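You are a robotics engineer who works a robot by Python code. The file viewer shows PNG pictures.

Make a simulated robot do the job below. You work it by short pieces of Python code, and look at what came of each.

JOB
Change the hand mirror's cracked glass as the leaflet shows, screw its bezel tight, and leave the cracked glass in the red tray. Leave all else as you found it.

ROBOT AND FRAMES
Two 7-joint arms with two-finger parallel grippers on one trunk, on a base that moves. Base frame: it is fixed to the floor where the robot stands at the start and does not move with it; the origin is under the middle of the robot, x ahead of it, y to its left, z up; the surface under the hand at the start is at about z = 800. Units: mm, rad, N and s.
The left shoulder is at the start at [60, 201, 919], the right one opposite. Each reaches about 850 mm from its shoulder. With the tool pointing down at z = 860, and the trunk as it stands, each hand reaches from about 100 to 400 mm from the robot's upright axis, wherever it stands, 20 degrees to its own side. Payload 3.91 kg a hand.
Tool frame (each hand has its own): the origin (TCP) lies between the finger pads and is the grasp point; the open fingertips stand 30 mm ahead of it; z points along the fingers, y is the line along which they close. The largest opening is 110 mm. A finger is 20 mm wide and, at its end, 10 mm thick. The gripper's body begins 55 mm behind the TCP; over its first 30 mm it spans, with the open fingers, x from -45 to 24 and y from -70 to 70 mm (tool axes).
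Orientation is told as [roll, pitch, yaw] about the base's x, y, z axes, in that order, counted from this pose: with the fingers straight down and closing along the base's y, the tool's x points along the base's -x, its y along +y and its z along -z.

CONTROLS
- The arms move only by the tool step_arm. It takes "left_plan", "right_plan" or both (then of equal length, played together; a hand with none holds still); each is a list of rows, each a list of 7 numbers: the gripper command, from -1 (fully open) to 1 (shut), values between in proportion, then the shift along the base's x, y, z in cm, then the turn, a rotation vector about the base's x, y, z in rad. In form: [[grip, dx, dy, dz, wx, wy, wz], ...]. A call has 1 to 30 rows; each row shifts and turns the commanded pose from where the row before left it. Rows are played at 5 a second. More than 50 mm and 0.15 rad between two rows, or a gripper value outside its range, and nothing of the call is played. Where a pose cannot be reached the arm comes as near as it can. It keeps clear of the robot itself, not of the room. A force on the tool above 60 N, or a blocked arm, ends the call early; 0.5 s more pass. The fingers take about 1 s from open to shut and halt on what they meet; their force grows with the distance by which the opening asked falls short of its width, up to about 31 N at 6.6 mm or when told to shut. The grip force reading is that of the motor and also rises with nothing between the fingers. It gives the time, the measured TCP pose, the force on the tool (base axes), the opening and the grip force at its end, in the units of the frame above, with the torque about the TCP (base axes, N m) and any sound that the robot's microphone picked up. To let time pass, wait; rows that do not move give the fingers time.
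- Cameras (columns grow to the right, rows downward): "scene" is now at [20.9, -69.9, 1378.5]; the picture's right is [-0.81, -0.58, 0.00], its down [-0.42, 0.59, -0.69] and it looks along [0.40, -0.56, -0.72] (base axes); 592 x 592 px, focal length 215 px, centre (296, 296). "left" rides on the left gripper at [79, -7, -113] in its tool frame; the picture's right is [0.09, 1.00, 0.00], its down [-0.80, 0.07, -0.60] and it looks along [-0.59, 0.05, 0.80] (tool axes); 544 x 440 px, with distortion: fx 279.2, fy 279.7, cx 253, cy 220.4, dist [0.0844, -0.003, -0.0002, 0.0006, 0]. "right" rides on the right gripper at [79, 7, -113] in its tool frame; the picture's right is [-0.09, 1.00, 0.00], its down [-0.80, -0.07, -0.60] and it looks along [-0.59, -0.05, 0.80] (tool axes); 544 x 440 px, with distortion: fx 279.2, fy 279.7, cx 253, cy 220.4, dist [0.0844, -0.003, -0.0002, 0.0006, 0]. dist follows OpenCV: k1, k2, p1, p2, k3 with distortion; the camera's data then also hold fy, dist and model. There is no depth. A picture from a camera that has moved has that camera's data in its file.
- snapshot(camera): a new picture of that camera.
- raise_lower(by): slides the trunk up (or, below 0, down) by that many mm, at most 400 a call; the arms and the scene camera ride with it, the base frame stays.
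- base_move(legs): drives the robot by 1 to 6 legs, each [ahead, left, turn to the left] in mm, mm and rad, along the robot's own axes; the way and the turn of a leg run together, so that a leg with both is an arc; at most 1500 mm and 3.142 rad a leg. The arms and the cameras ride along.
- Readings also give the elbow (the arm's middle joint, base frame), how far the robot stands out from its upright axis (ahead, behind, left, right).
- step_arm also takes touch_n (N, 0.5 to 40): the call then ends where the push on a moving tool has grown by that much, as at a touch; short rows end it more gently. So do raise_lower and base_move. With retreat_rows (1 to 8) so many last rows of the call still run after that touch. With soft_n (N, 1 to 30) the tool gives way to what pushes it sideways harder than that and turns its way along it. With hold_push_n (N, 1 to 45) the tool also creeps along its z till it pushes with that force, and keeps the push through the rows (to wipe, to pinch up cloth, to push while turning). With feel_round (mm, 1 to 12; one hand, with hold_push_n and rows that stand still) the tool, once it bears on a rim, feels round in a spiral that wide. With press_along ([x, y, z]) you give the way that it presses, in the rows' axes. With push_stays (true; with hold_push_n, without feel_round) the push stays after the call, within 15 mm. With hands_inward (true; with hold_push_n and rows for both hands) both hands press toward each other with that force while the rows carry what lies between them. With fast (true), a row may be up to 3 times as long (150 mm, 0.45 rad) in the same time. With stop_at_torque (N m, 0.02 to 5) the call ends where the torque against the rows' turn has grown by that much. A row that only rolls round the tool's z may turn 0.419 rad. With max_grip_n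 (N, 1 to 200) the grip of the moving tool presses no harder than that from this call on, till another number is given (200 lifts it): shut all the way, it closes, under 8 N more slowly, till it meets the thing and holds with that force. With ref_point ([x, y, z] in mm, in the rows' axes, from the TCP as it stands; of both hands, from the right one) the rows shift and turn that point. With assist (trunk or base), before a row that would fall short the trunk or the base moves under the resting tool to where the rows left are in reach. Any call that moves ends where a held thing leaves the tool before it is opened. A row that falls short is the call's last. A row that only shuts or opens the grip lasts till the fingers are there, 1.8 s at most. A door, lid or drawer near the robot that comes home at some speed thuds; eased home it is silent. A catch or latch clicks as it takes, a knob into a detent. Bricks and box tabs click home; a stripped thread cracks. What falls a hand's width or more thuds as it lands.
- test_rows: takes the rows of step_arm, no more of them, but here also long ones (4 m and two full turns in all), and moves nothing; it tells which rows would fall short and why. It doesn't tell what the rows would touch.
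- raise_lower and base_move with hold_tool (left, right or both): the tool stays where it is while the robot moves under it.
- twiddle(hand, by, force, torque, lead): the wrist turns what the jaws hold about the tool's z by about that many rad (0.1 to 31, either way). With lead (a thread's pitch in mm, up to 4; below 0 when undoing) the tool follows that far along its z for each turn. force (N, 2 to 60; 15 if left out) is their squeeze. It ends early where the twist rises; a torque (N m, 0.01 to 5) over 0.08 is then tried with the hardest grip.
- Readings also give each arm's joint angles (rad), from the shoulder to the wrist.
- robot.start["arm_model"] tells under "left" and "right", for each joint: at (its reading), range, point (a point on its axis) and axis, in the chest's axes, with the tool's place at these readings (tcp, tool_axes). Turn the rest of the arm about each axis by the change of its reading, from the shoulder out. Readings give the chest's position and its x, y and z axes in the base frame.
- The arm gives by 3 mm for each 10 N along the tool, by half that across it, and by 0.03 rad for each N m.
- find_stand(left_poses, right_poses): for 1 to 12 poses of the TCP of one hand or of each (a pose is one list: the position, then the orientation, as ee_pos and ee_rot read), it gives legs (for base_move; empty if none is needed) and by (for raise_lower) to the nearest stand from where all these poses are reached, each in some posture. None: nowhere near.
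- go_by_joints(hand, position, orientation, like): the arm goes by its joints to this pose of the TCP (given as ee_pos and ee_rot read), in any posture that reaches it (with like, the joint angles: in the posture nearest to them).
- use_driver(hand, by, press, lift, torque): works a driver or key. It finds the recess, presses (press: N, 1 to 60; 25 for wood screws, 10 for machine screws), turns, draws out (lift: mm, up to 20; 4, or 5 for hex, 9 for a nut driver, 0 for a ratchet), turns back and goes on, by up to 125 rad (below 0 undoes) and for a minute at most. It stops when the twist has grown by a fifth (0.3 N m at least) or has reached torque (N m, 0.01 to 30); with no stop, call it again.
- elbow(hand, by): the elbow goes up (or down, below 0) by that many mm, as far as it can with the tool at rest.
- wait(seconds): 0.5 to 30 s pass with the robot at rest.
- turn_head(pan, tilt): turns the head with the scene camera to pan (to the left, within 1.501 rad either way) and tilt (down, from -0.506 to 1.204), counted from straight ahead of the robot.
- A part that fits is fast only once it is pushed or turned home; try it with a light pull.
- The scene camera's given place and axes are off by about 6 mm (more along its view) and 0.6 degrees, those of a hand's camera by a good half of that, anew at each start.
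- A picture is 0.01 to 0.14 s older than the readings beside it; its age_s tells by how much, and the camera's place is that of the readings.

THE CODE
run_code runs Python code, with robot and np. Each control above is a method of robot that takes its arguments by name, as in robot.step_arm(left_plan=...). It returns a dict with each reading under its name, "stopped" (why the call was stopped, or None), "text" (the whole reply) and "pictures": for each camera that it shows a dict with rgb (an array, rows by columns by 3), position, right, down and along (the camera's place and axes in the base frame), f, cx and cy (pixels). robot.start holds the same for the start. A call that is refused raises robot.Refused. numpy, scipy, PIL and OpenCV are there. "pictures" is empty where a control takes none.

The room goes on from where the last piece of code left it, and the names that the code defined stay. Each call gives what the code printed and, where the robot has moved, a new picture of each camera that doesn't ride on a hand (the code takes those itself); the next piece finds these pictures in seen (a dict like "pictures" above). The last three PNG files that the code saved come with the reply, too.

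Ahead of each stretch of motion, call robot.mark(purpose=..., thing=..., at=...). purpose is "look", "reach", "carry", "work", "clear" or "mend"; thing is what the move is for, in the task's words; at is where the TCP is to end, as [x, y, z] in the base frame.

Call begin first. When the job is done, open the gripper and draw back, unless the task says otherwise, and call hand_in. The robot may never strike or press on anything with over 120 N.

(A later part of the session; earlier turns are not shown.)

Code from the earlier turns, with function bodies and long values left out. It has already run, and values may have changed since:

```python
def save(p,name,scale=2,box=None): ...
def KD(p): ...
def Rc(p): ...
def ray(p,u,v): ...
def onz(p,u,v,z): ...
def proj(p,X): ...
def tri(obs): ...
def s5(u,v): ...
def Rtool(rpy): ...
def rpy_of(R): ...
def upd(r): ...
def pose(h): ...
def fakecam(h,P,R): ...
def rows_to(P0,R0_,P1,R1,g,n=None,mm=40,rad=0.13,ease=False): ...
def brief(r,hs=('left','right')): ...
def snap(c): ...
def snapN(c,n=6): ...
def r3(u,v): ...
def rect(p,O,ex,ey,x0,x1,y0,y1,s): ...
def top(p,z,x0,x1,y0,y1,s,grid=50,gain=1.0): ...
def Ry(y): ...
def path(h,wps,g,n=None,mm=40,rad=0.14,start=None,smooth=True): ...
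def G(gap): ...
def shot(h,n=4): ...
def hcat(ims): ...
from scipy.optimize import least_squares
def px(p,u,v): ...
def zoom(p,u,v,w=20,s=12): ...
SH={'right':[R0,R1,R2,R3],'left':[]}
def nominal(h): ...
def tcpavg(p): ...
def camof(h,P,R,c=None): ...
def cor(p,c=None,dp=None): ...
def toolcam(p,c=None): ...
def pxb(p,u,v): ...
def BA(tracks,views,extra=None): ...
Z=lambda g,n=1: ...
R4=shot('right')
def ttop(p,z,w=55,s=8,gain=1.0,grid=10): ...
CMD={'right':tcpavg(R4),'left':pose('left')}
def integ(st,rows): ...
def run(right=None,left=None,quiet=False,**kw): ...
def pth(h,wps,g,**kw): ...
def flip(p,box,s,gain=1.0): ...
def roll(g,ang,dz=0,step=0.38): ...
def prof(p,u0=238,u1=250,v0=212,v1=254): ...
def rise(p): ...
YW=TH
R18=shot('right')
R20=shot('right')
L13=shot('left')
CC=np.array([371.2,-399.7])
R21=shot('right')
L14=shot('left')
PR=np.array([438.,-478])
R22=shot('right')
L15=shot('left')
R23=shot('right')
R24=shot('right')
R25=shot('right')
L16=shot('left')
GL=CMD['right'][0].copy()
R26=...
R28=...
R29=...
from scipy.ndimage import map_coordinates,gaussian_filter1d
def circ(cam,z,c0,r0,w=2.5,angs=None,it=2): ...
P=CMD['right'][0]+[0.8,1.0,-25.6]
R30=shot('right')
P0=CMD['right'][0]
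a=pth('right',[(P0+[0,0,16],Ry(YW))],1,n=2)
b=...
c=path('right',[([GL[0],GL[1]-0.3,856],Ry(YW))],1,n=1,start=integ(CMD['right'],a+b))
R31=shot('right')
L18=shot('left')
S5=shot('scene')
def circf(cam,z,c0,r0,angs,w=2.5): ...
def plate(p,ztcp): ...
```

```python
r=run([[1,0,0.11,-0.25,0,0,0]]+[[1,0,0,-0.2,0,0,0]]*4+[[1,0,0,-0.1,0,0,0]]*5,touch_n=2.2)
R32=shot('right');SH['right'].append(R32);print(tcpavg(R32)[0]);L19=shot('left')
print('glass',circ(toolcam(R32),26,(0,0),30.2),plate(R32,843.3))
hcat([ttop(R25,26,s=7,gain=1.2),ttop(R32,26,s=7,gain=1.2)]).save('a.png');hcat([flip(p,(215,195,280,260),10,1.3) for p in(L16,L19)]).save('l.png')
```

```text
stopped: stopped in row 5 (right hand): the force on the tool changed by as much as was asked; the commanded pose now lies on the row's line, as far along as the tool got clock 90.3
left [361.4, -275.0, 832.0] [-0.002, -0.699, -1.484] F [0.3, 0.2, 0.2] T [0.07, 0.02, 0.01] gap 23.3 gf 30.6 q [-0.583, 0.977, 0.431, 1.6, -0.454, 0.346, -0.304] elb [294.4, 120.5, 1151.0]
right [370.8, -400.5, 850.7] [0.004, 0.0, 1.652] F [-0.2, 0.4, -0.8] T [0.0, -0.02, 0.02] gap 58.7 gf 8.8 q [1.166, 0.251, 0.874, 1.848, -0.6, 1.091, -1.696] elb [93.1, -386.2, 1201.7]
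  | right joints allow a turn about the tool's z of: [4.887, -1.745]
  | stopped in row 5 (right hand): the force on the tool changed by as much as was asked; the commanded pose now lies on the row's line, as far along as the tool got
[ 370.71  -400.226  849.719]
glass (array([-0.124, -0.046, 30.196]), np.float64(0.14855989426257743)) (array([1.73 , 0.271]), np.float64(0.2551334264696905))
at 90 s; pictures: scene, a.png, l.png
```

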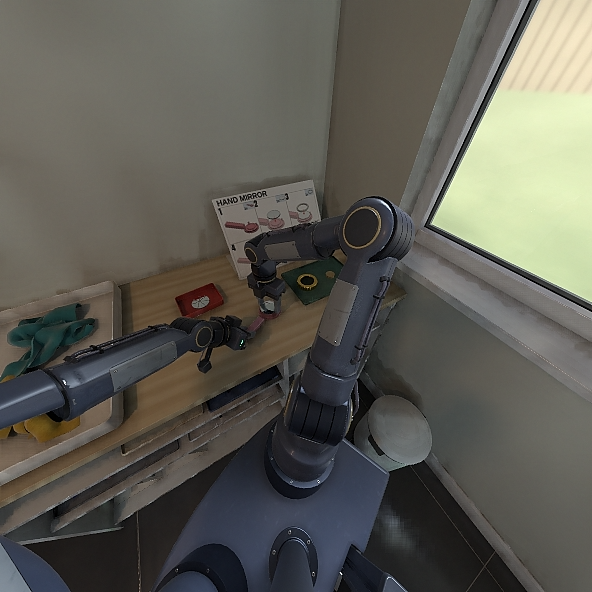

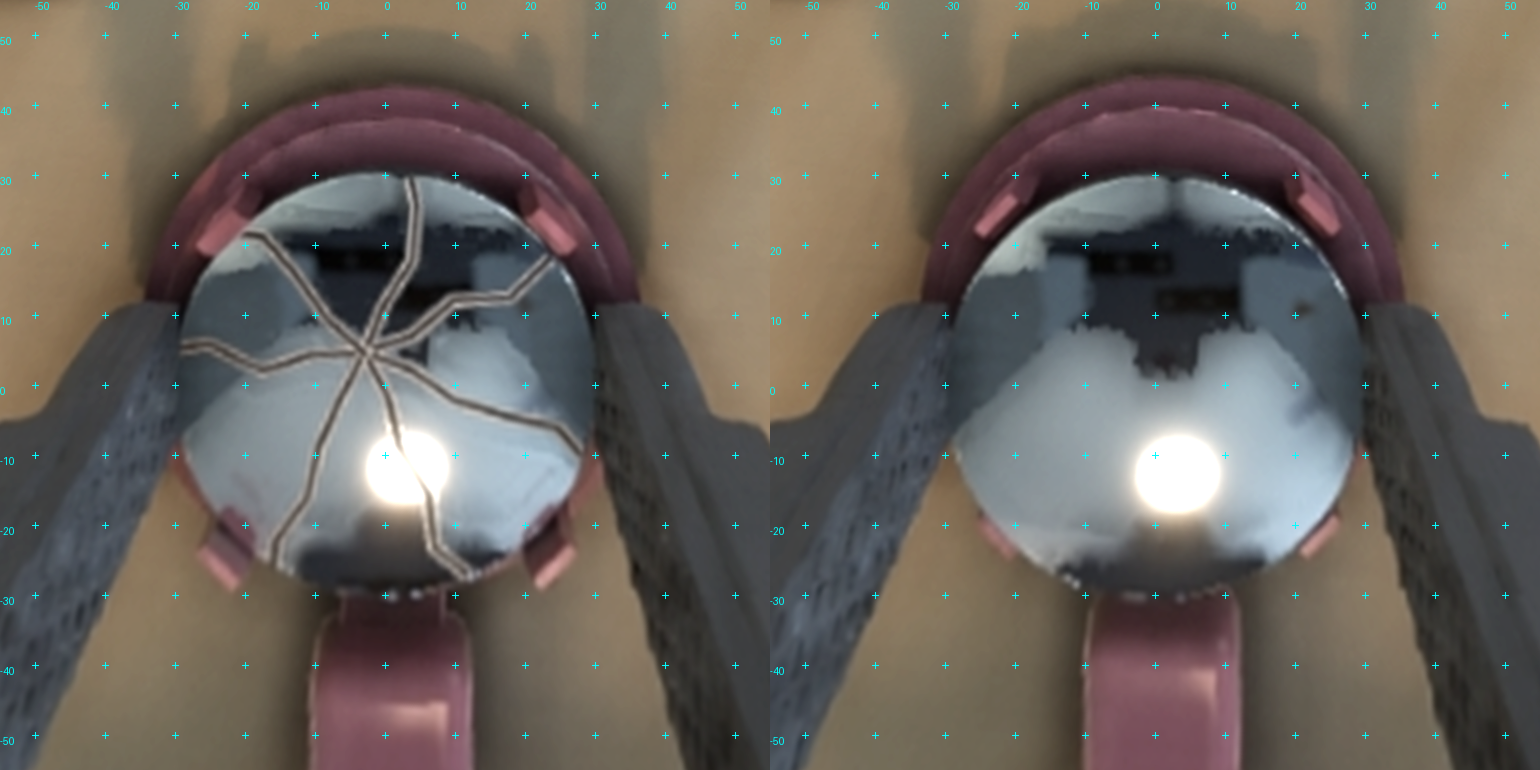

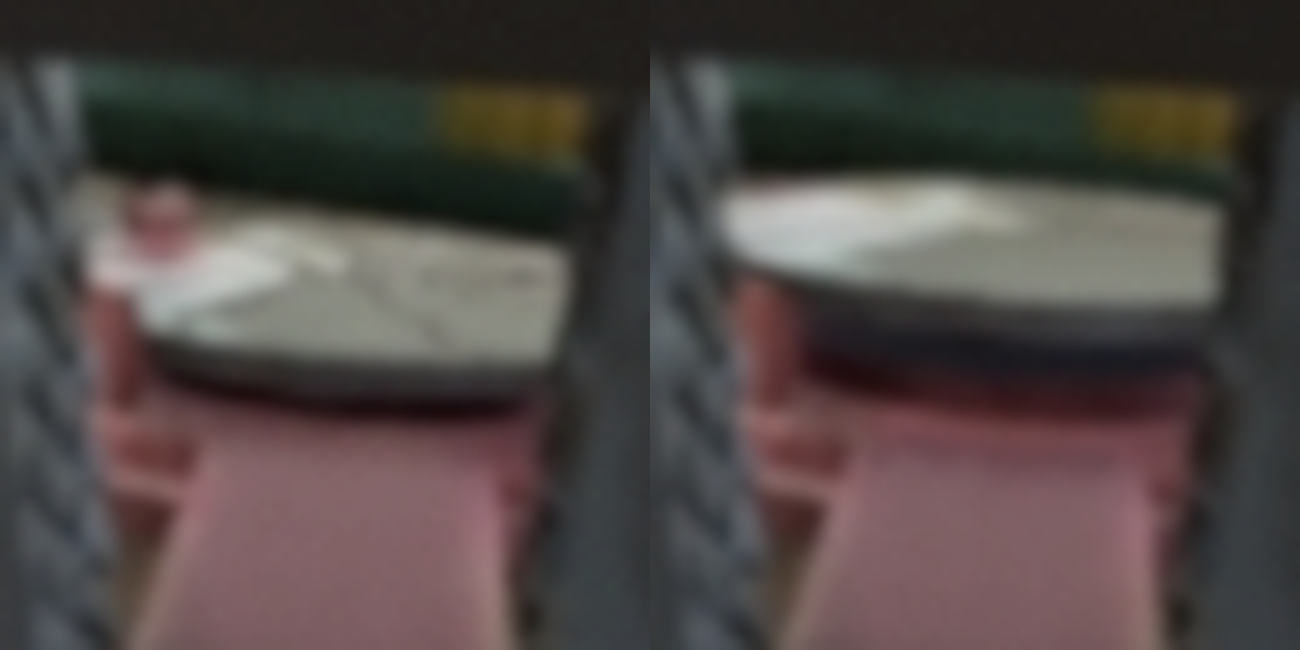

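```python
print(plate(R32,849.2),plate(R21,849))
hcat([ttop(R21,27.5,w=40,s=10,gain=1.3,grid=5),ttop(R32,27.5,w=40,s=10,gain=1.3,grid=5)]).save('a.png')
```

```text
(array([ 0.822, -0.182]), np.float64(0.18499714972968206)) (array([ 0.87 , -0.196]), np.float64(0.21513503283664903))
at 90 s; pictures: a.png
```

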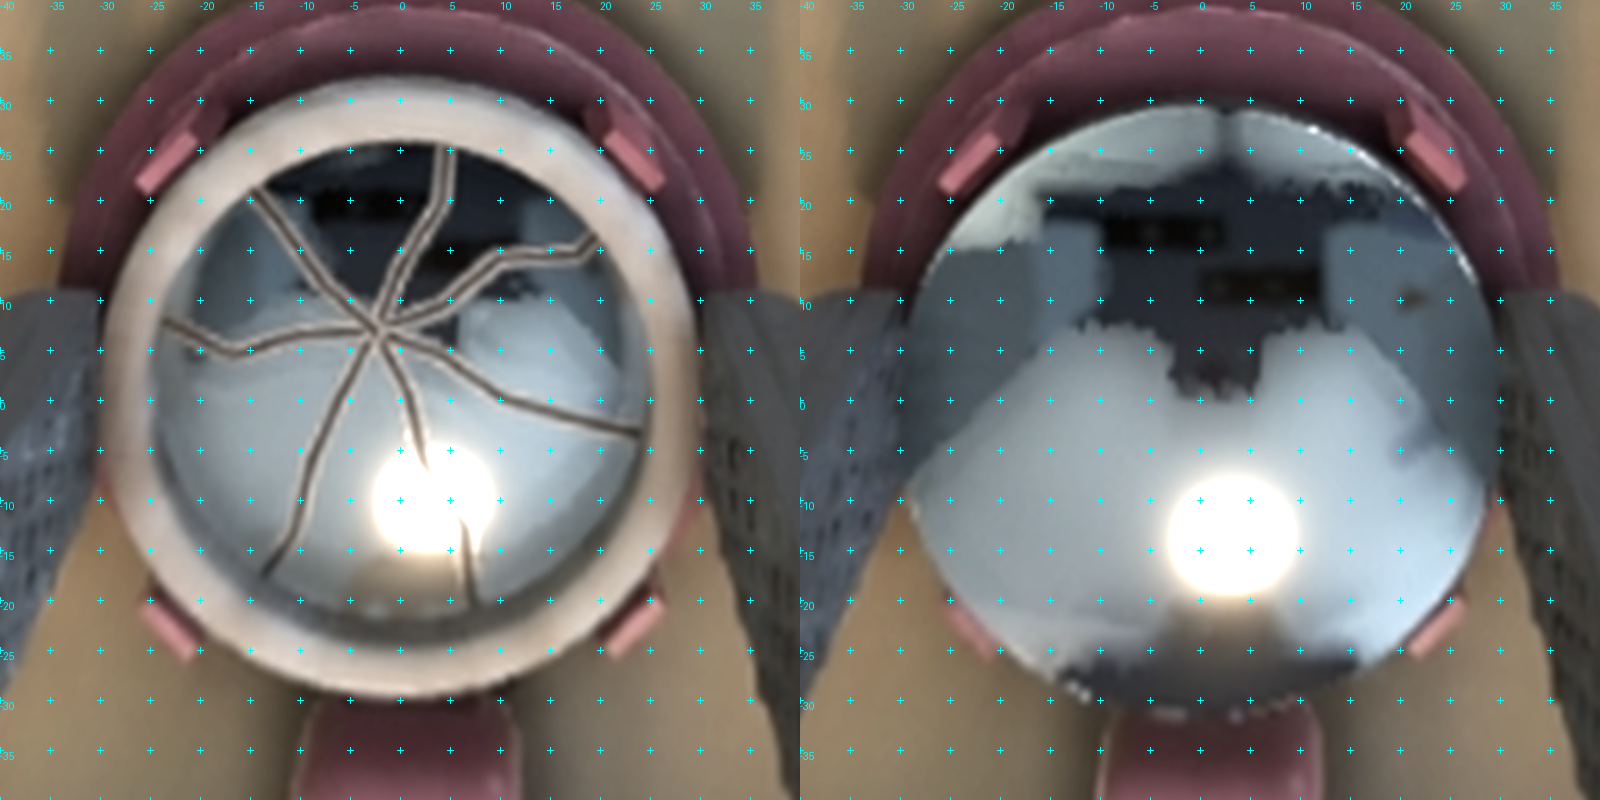

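```python
r=run([[1,0,-0.03,-0.08,0,0,0]]+[[1,0,0,-0.1,0,0,0]]*8,touch_n=3.2)
R33=shot('right');SH['right'].append(R33);print(tcpavg(R33)[0]);L20=shot('left')
print('glass',circ(toolcam(R33),26,(0,0),30.2),plate(R33,tcpavg(R33)[0][2]))
hcat([ttop(R25,26,s=7,gain=1.2),ttop(R33,26,s=7,gain=1.2)]).save('a.png');hcat([flip(p,(215,195,280,260),10,1.3) for p in(L16,L20)]).save('l.png')
```

```text
stopped: stopped in row 8 (right hand): the force on the tool changed by as much as was asked; the commanded pose now lies on the row's line, as far along as the tool got clock 92.5
left [361.4, -275.1, 831.9] [-0.002, -0.699, -1.484] F [-0.1, -0.3, -0.4] T [0.01, -0.04, -0.02] gap 23.3 gf 30.8 q [-0.583, 0.977, 0.431, 1.6, -0.454, 0.344, -0.305] elb [294.4, 120.5, 1151.0]
right [371.6, -401.4, 843.8] [0.004, 0.0, 1.652] F [1.4, 0.1, 0.3] T [-0.01, 0.01, -0.01] gap 58.7 gf 8.1 q [1.161, 0.264, 0.866, 1.854, -0.613, 1.08, -1.689] elb [94.2, -388.4, 1199.7]
  | right joints allow a turn about the tool's z of: [4.887, -1.745]
  | stopped in row 8 (right hand): the force on the tool changed by as much as was asked; the commanded pose now lies on the row's line, as far along as the tool got
[ 372.356 -401.223  844.221]
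glass (array([-0.081, -0.095, 30.089]), np.float64(0.22115927178488448)) (array([ 0.101, -0.106]), np.float64(0.19666391949916573))
at 92 s; pictures: scene, a.png, l.png
```

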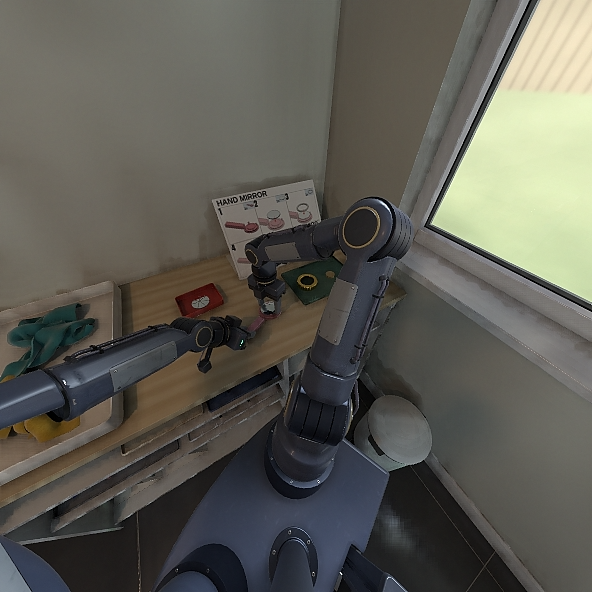

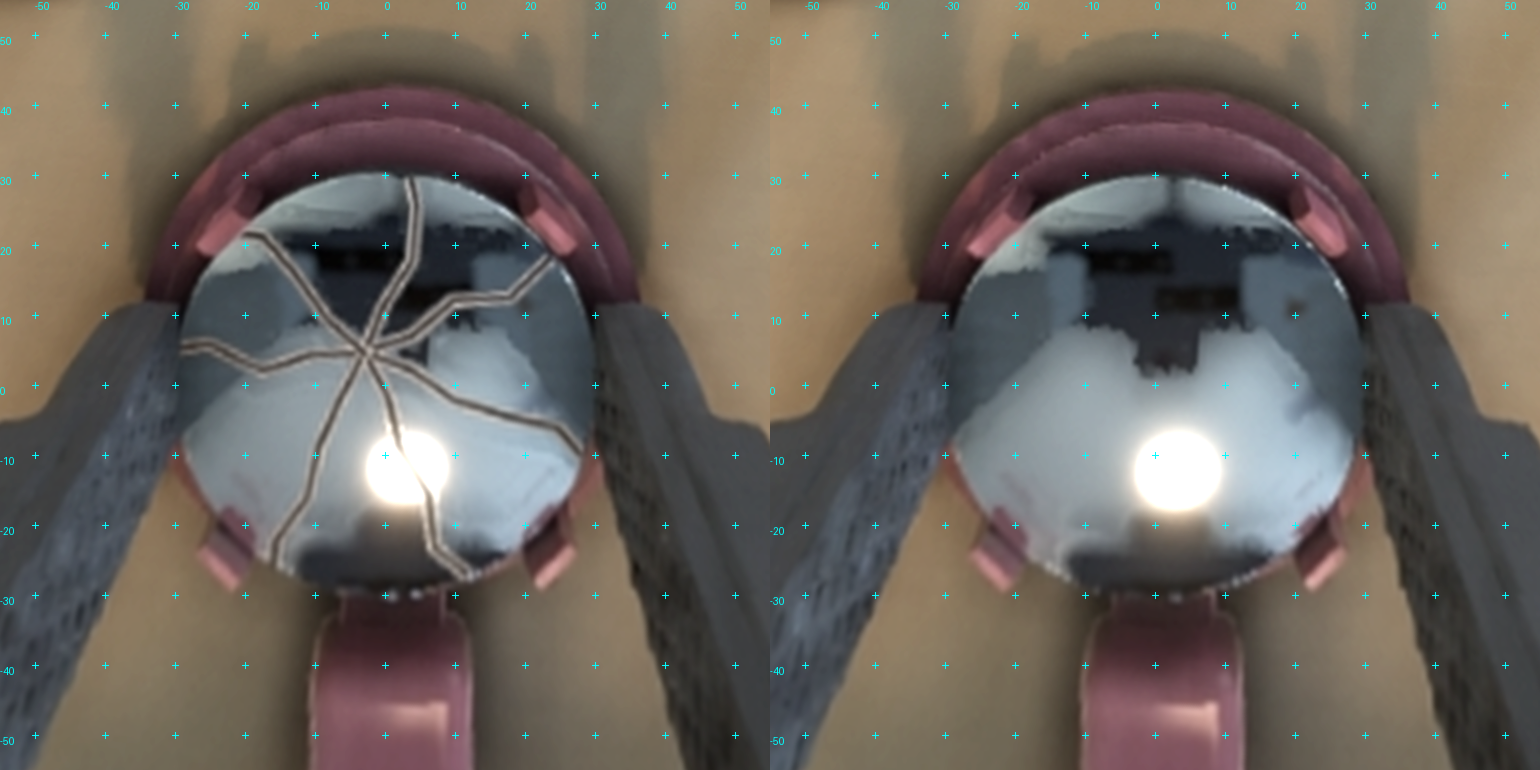

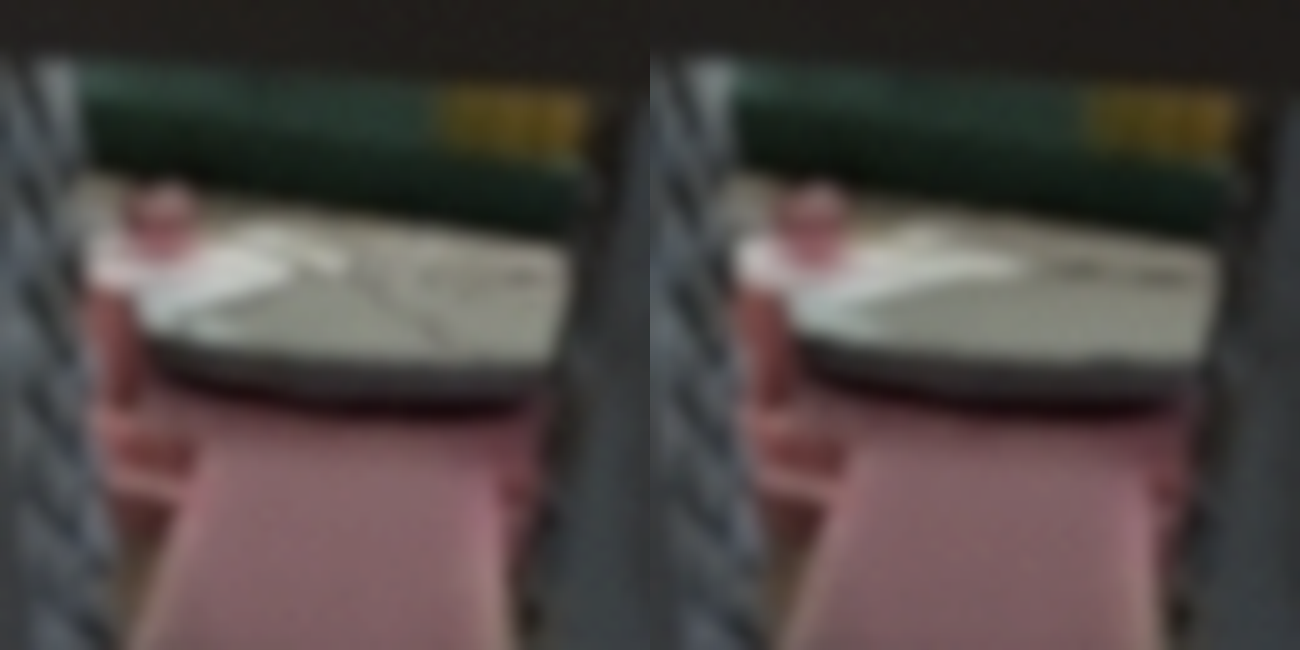

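```python
CMD['right']=(np.array([371.3,-400.2,843.3]),Ry(YW));g=G(73)
robot.mark(purpose='clear',thing='new glass',at=[371.3,-400.2,860])
run(Z(g)+[[g,0,0,0.8,0,0,0]]*2,quiet=True)
R34=shot('right')
robot.mark(purpose='reach',thing='ring',at=[*PR,831.5])
r=run(pth('right',[([385,-416,869],Ry(YW)),([431,-470,863],Ry(YW)),([*PR,843],Ry(YW))],g,mm=28)+Z(g))
R35=shot('right');SH['right'].append(R35);print(tcpavg(R35)[0])
print('glass',circ(toolcam(R34),42,(0,0),30.2),plate(R34,859.3))
hcat([ttop(R23,28.5,w=45,s=8,gain=1.2),ttop(R35,40.3,w=45,s=8,gain=1.2)]).save('a.png');ttop(R34,42,s=7,gain=1.2).save('b.png')
```

```text
stopped: None clock 95.2
left [361.5, -275.1, 831.9] [-0.002, -0.699, -1.484] F [-0.4, -0.6, -0.4] T [0.06, 0.0, 0.0] gap 23.3 gf 31.4 q [-0.583, 0.976, 0.431, 1.602, -0.454, 0.344, -0.304] elb [294.2, 122.1, 1150.5]
right [438.7, -479.2, 843.2] [0.003, -0.004, 1.654] F [0.4, -0.5, 0.8] T [0.02, -0.04, 0.02] gap 72.6 gf 0.0 q [1.044, 0.511, 0.782, 1.457, -0.723, 1.258, -1.789] elb [143.3, -436.4, 1147.7]
  | right joints allow a turn about the tool's z of: [5.061, -1.396]
[ 438.18  -478.56   843.535]
glass (array([ 0.278,  0.292, 30.131]), np.float64(0.14316485262477485)) (array([ 0.277, -0.587]), np.float64(0.1815854615602106))
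at 95 s; pictures: scene, a.png, b.png
```

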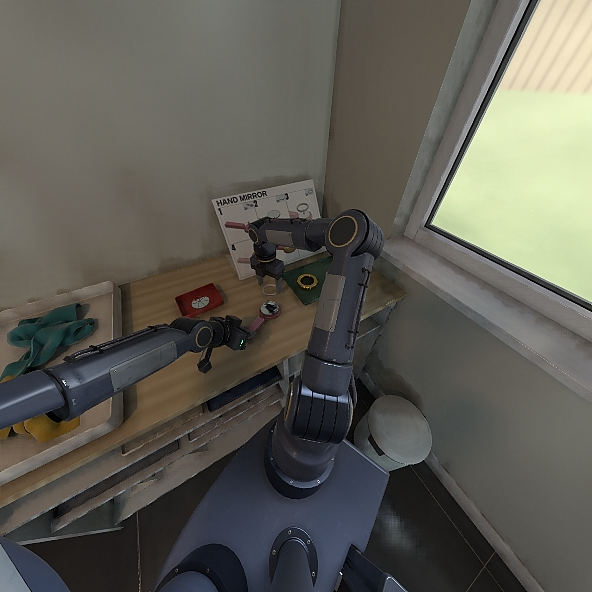

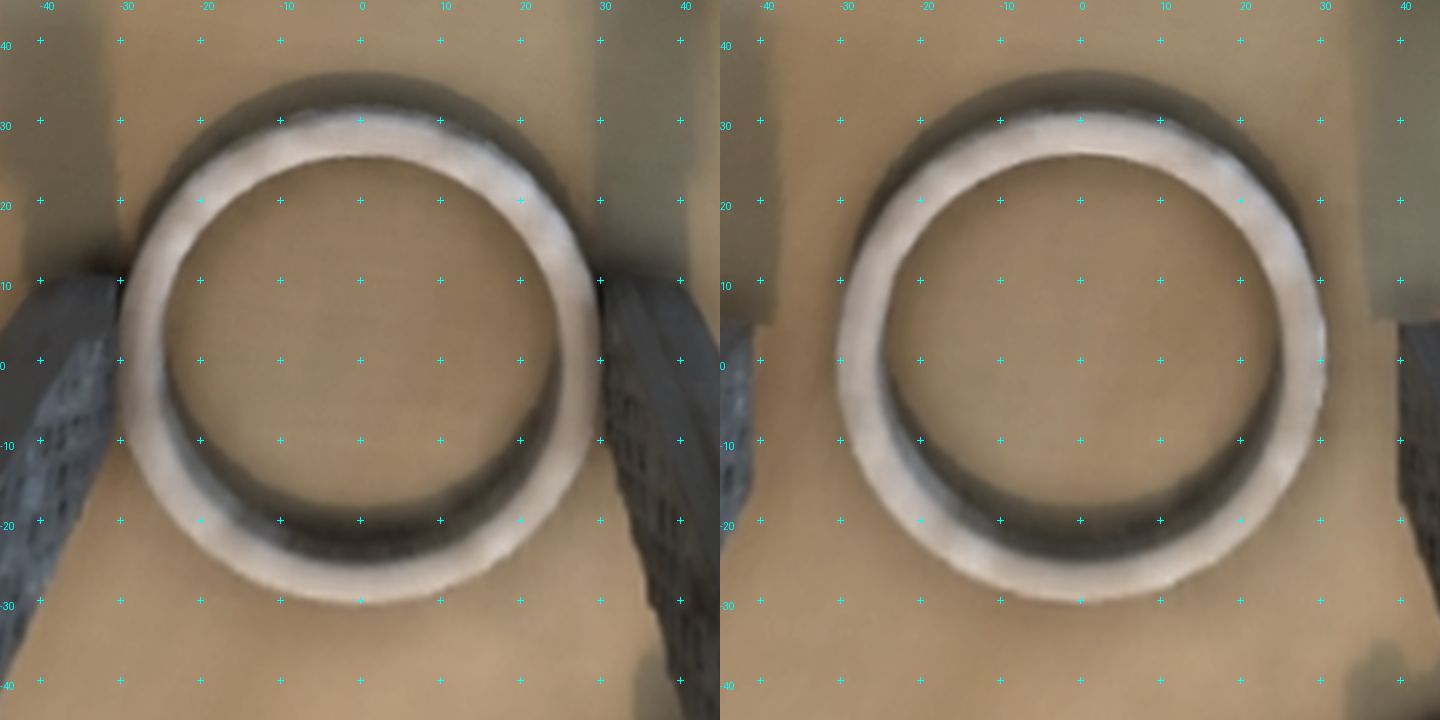

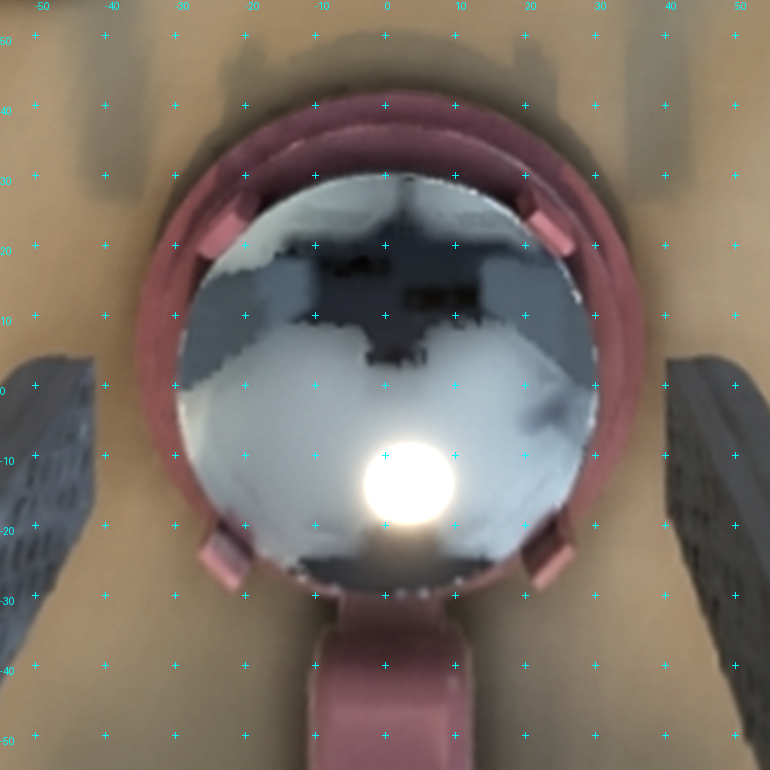

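```python
r=run(pth('right',[([*PR,831.0],Ry(YW))],g,n=3)+Z(g)+Z(1,3),max_grip_n=10)
R36=shot('right');print(tcpavg(R36)[0])
if 57<r['right_finger_gap']<61:
    robot.mark(purpose='carry',thing='ring',at=[*CC,849])
    a=pth('right',[([*PR,848],Ry(YW)),([430,-469,865],Ry(YW)),([377,-406,868],Ry(YW)),([371.2,-399.9,858],Ry(YW))],1,mm=22)
    r=run(a+Z(1))
R37=shot('right');SH['right'].append(R37);print(tcpavg(R37)[0],plate(R37,858),plate(R22,859.3));L21=shot('left')
hcat([ttop(R22,28.5,w=48,s=7,gain=1.2),ttop(R37,28.5,w=48,s=7,gain=1.2)]).save('a.png');hcat([flip(p,(215,195,280,260),10,1.3) for p in(L15,L21)]).save('l.png')
```

```text
stopped: None clock 97.8
left [361.4, -275.1, 831.9] [-0.002, -0.699, -1.484] F [-0.8, -0.5, 1.0] T [0.04, -0.06, -0.01] gap 23.3 gf 31.0 q [-0.583, 0.976, 0.431, 1.602, -0.454, 0.344, -0.304] elb [291.0, 122.5, 1151.5]
right [438.1, -478.9, 832.1] [0.002, 0.0, 1.653] F [0.1, 0.3, 1.3] T [0.0, 0.02, 0.02] gap 59.7 gf 9.2 q [1.045, 0.524, 0.771, 1.475, -0.737, 1.227, -1.778] elb [147.3, -437.8, 1142.1]
  | right joints allow a turn about the tool's z of: [5.061, -1.396]
[ 437.085 -479.148  831.904]
stopped: None clock 99.6
left [361.4, -275.0, 831.9] [-0.002, -0.699, -1.484] F [-1.3, 1.1, 0.4] T [-0.01, -0.04, -0.03] gap 23.3 gf 30.9 q [-0.583, 0.977, 0.431, 1.6, -0.454, 0.344, -0.305] elb [293.8, 121.6, 1147.0]
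right [370.4, -400.3, 859.5] [0.001, 0.004, 1.652] F [0.0, -0.2, -0.2] T [0.0, -0.02, 0.02] gap 59.7 gf 9.3 q [1.159, 0.229, 0.867, 1.838, -0.576, 1.108, -1.714] elb [90.7, -378.8, 1205.0]
  | right joints allow a turn about the tool's z of: [4.887, -1.745]
[ 370.506 -400.514  859.188] (array([ 0.785, -0.226]), np.float64(0.2043140934990788)) (array([ 0.86 , -0.665]), np.float64(0.21396718327084585))
at 100 s; pictures: scene, a.png, l.png
```

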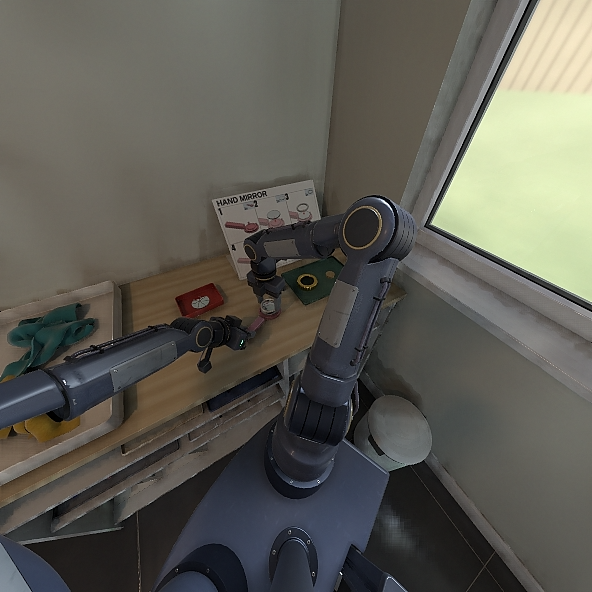

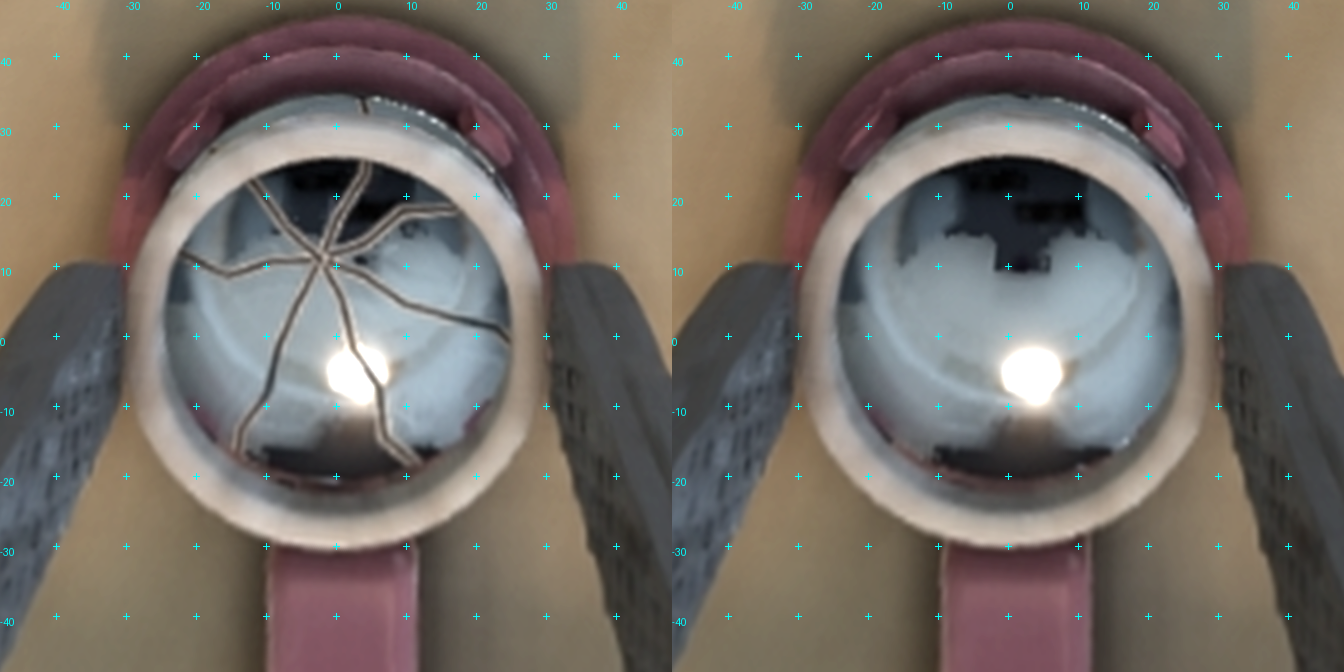

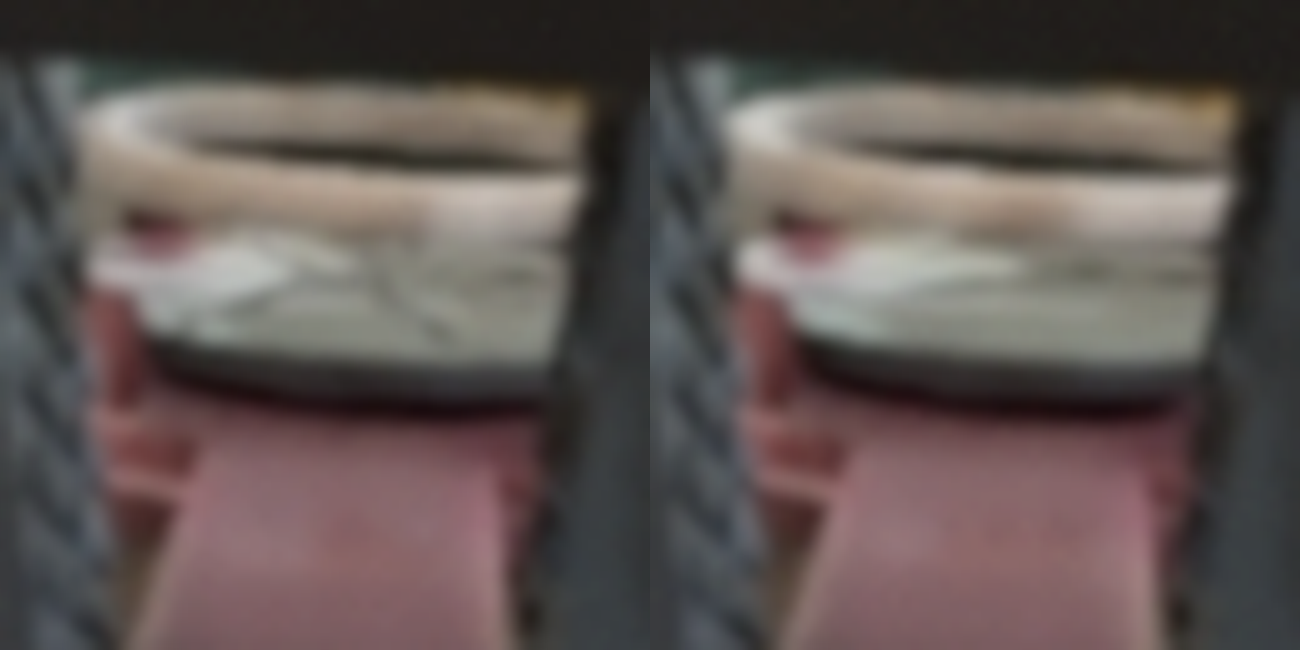

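```python
r=run([[1,0,0.02,-0.15,0,0,0]]+[[1,0,0,-0.15,0,0,0]]*3+[[1,0,0,-0.1,0,0,0]]*7,touch_n=3.0)
R38=shot('right');SH['right'].append(R38);print(tcpavg(R38)[0],plate(R38,849));L22=shot('left')
hcat([ttop(R21,28.5,w=48,s=7,gain=1.2),ttop(R38,28.5,w=48,s=7,gain=1.2)]).save('a.png');hcat([flip(p,(215,195,280,260),10,1.3) for p in(L14,L22)]).save('l.png')
```

```text
stopped: stopped in row 9 (right hand): the force on the tool changed by as much as was asked; the commanded pose now lies on the row's line, as far along as the tool got clock 101.9
left [361.5, -275.2, 831.9] [-0.002, -0.699, -1.484] F [1.1, -0.5, -0.4] T [0.0, -0.05, 0.01] gap 23.3 gf 30.8 q [-0.585, 0.977, 0.429, 1.6, -0.454, 0.344, -0.304] elb [295.8, 121.9, 1148.2]
right [371.0, -400.1, 851.3] [0.001, 0.002, 1.652] F [-0.3, 0.1, 0.4] T [0.01, 0.0, 0.02] gap 59.7 gf 9.0 q [1.15, 0.246, 0.857, 1.848, -0.593, 1.091, -1.702] elb [91.5, -383.4, 1197.4]
  | right joints allow a turn about the tool's z of: [4.887, -1.745]
  | stopped in row 9 (right hand): the force on the tool changed by as much as was asked; the commanded pose now lies on the row's line, as far along as the tool got
[ 371.021 -400.292  850.838] (array([ 0.914, -0.203]), np.float64(0.1456267658638808))
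at 102 s; pictures: scene, a.png, l.png
```

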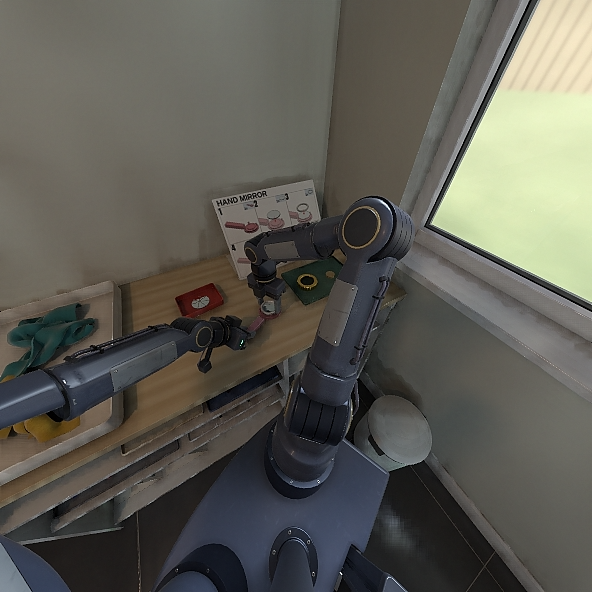

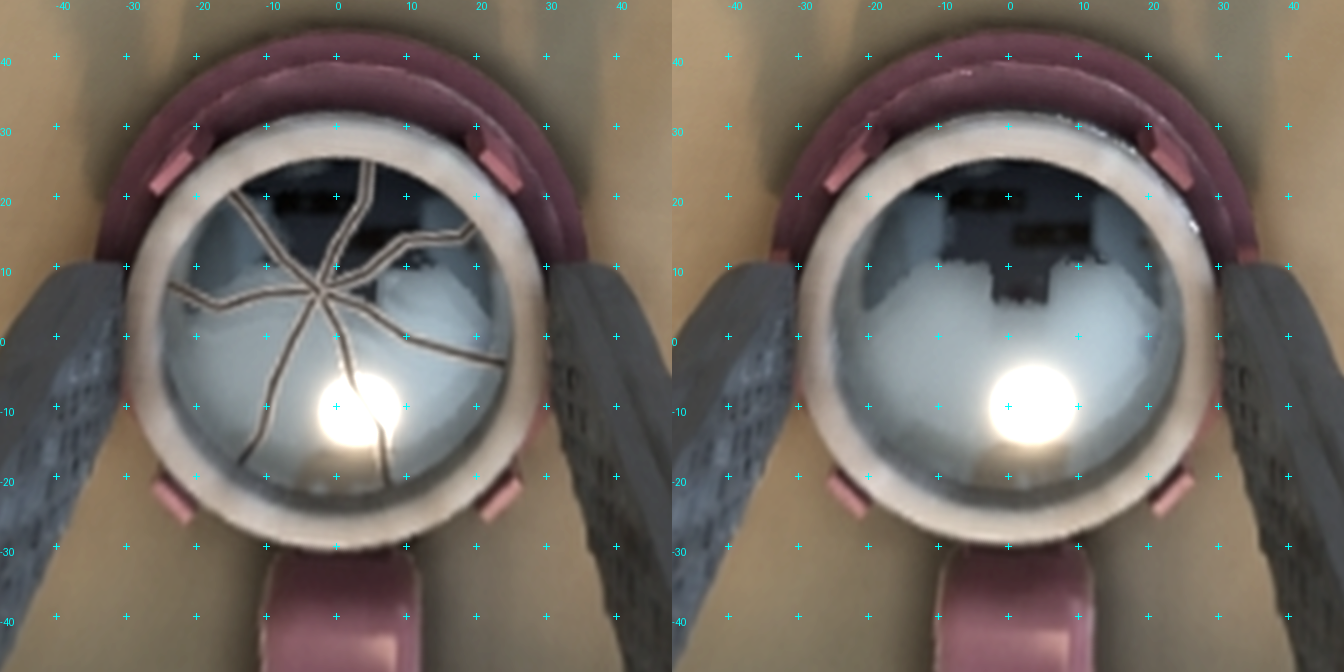

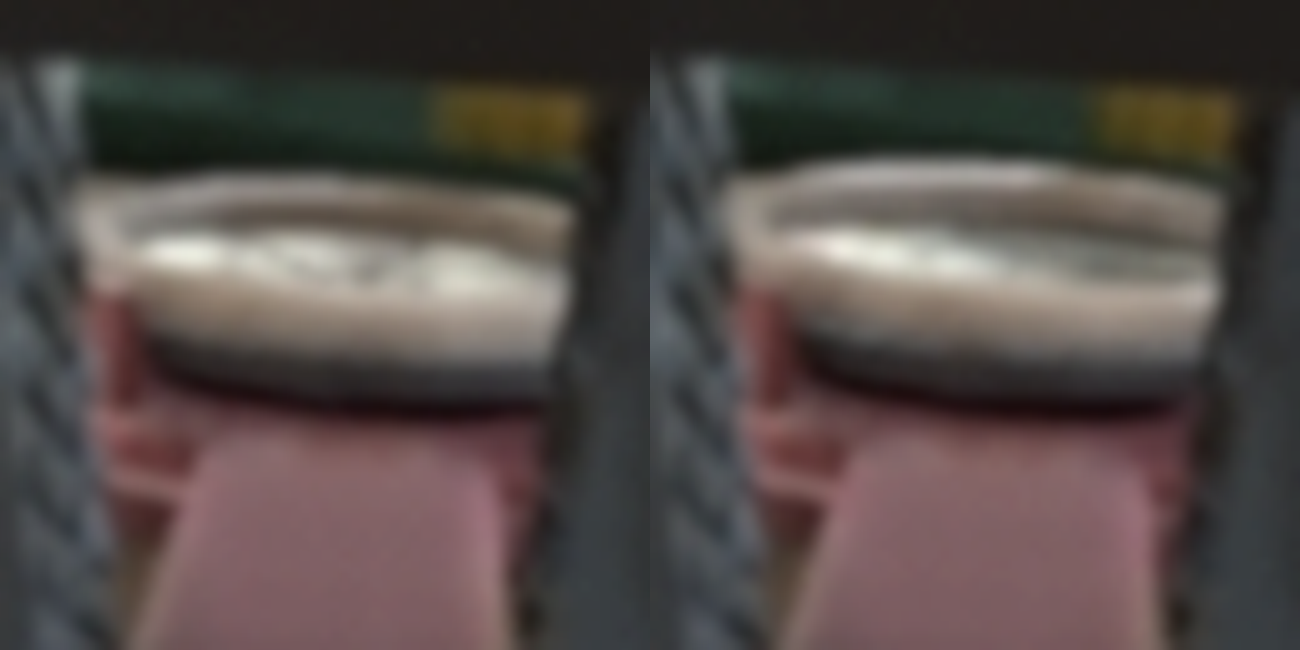

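```python
CMD['right']=(np.array([371.2,-399.8,850.0]),Ry(YW))
r=run([[1,0,0,-0.1,0,0,0]]+Z(1,2))
if r['right_force'][2]<4:
    robot.mark(purpose='clear',thing='ring',at=[371.2,-399.8,868])
    r=run(Z(g)+[[g,0,0,0.95,0,0,0]]*2)
R39=shot('right');SH['right'].append(R39);print(tcpavg(R39)[0],plate(R39,868),plate(R20,868));L23=shot('left')
hcat([ttop(R20,47.5,w=48,s=7,gain=1.2),ttop(R39,47.5,w=48,s=7,gain=1.2)]).save('a.png');hcat([flip(p,(215,195,280,260),10,1.3) for p in(L13,L23)]).save('l.png')
```

```text
stopped: None clock 102.6
left [361.4, -275.1, 832.0] [-0.002, -0.699, -1.483] F [0.3, -0.6, 0.2] T [0.05, -0.01, 0.02] gap 23.3 gf 31.1 q [-0.585, 0.977, 0.429, 1.6, -0.454, 0.344, -0.304] elb [295.8, 121.9, 1148.2]
right [371.1, -399.8, 851.2] [0.001, 0.002, 1.652] F [-1.2, 0.2, 2.4] T [-0.03, -0.03, -0.03] gap 59.7 gf 9.3 q [1.15, 0.248, 0.857, 1.848, -0.595, 1.089, -1.7] elb [91.9, -388.0, 1196.7]
  | right joints allow a turn about the tool's z of: [4.887, -1.745]
stopped: None clock 104.2
left [361.4, -275.1, 831.9] [-0.002, -0.699, -1.484] F [0.9, -0.2, -0.7] T [0.04, 0.0, 0.0] gap 23.3 gf 31.6 q [-0.583, 0.977, 0.431, 1.602, -0.454, 0.344, -0.305] elb [295.8, 121.9, 1148.2]
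right [372.3, -402.1, 870.2] [0.001, 0.002, 1.652] F [-0.3, -0.2, 0.3] T [-0.01, 0.01, 0.01] gap 72.6 gf 0.0 q [1.155, 0.209, 0.867, 1.822, -0.552, 1.133, -1.733] elb [90.2, -375.1, 1205.2]
  | right joints allow a turn about the tool's z of: [4.887, -1.745]
[ 371.303 -400.96   869.16 ] (array([0.933, 0.52 ]), np.float64(0.33474531336941027)) (array([-0.101, -0.208]), np.float64(0.17775792406498425))
at 104 s; pictures: scene, a.png, l.png
```

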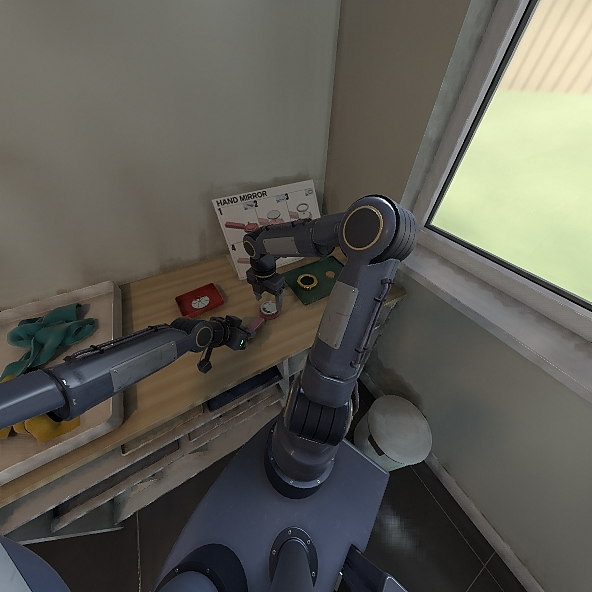

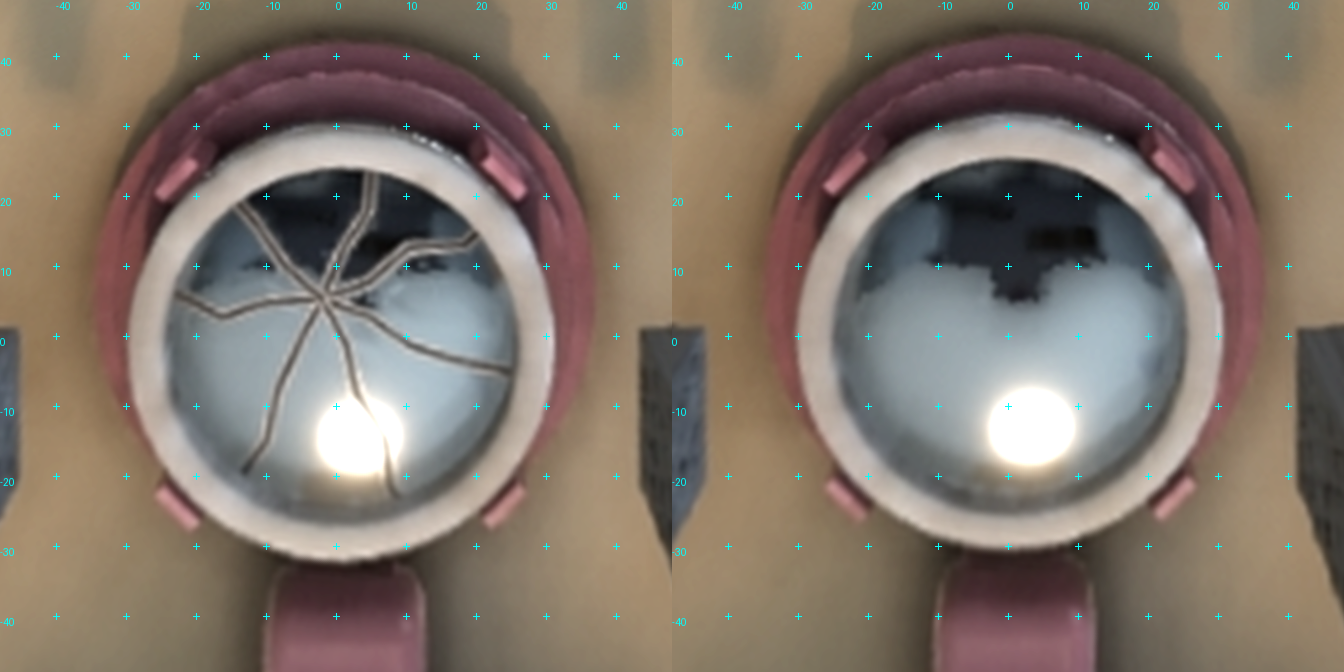

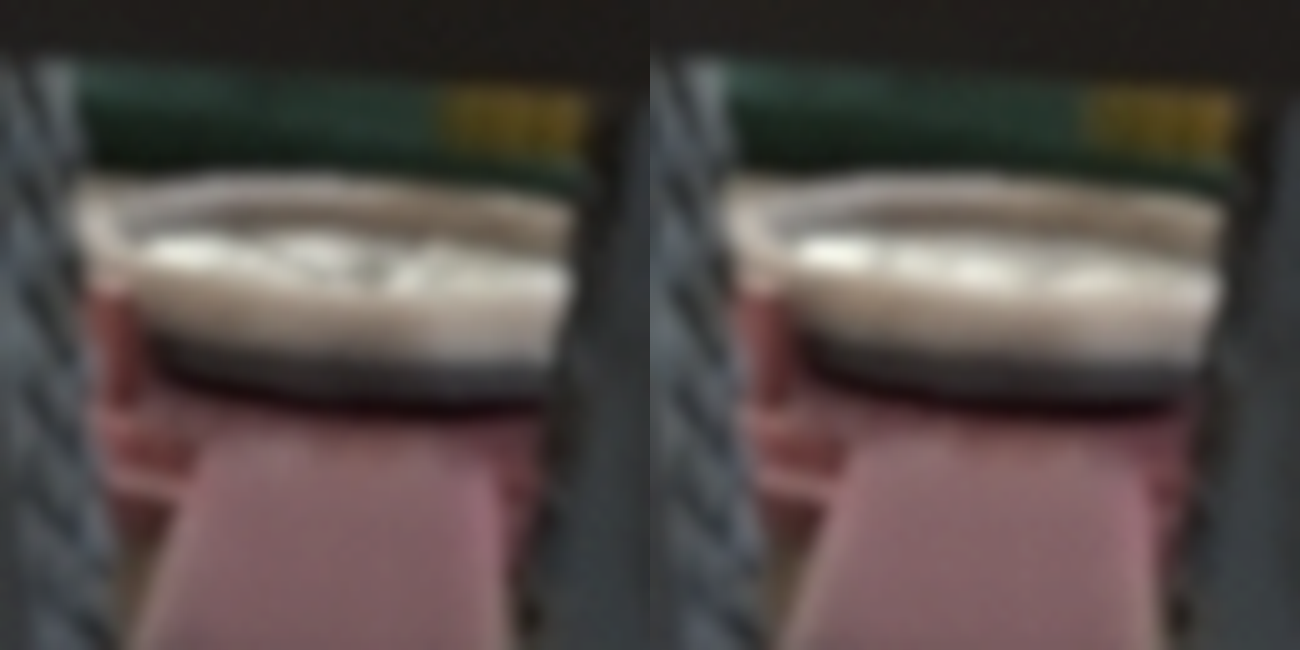

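```python
g=G(92);CMD['right']=(np.array([371.3,-400.2,868.8]),Ry(YW))
robot.mark(purpose='reach',thing='bezel',at=[343,-588,843.6])
r=run(pth('right',[([368,-425,882],Ry(YW)),([346,-568,882],Ry(YW)),([343,-588,863],Ry(YW))],g,mm=35)+Z(g))
R40=shot('right');print(tcpavg(R40)[0])
A=np.r_[np.arange(100,261,3)]
def bez(p,z): return circ(toolcam(p),z,(-0.5,0),37.7,angs=np.arange(0,360,3),w=1.8)
print(bez(R18,20.5),bez(R40,20.5+19.4),bez(R4,14.5))
hcat([ttop(R18,20.5,w=48,s=7,gain=1.2),ttop(R40,39.9,w=48,s=7,gain=1.2)]).save('a.png')
```

```text
stopped: None clock 106.0
left [361.4, -275.0, 832.0] [-0.002, -0.699, -1.484] F [0.2, 0.6, -0.4] T [0.02, -0.03, -0.02] gap 23.3 gf 31.4 q [-0.583, 0.977, 0.431, 1.602, -0.454, 0.344, -0.305] elb [294.3, 121.3, 1150.2]
right [342.8, -587.6, 862.1] [0.003, 0.0, 1.652] F [0.1, 0.2, -0.7] T [-0.06, -0.04, -0.01] gap 91.7 gf 0.0 q [1.367, 0.41, 0.764, 1.391, -0.583, 1.26, -2.199] elb [86.2, -429.1, 1162.1]
  | right joints allow a turn about the tool's z of: [5.411, -0.873]
[ 341.929 -587.399  862.588]
(array([-1.982, -0.042, 37.749]), np.float64(0.08059242109792919)) (array([-1.268, -1.139, 37.725]), np.float64(0.09769412136958167)) (array([-0.05 , -0.058, 37.436]), np.float64(0.0514961212711853))
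at 106 s; pictures: scene, a.png
```

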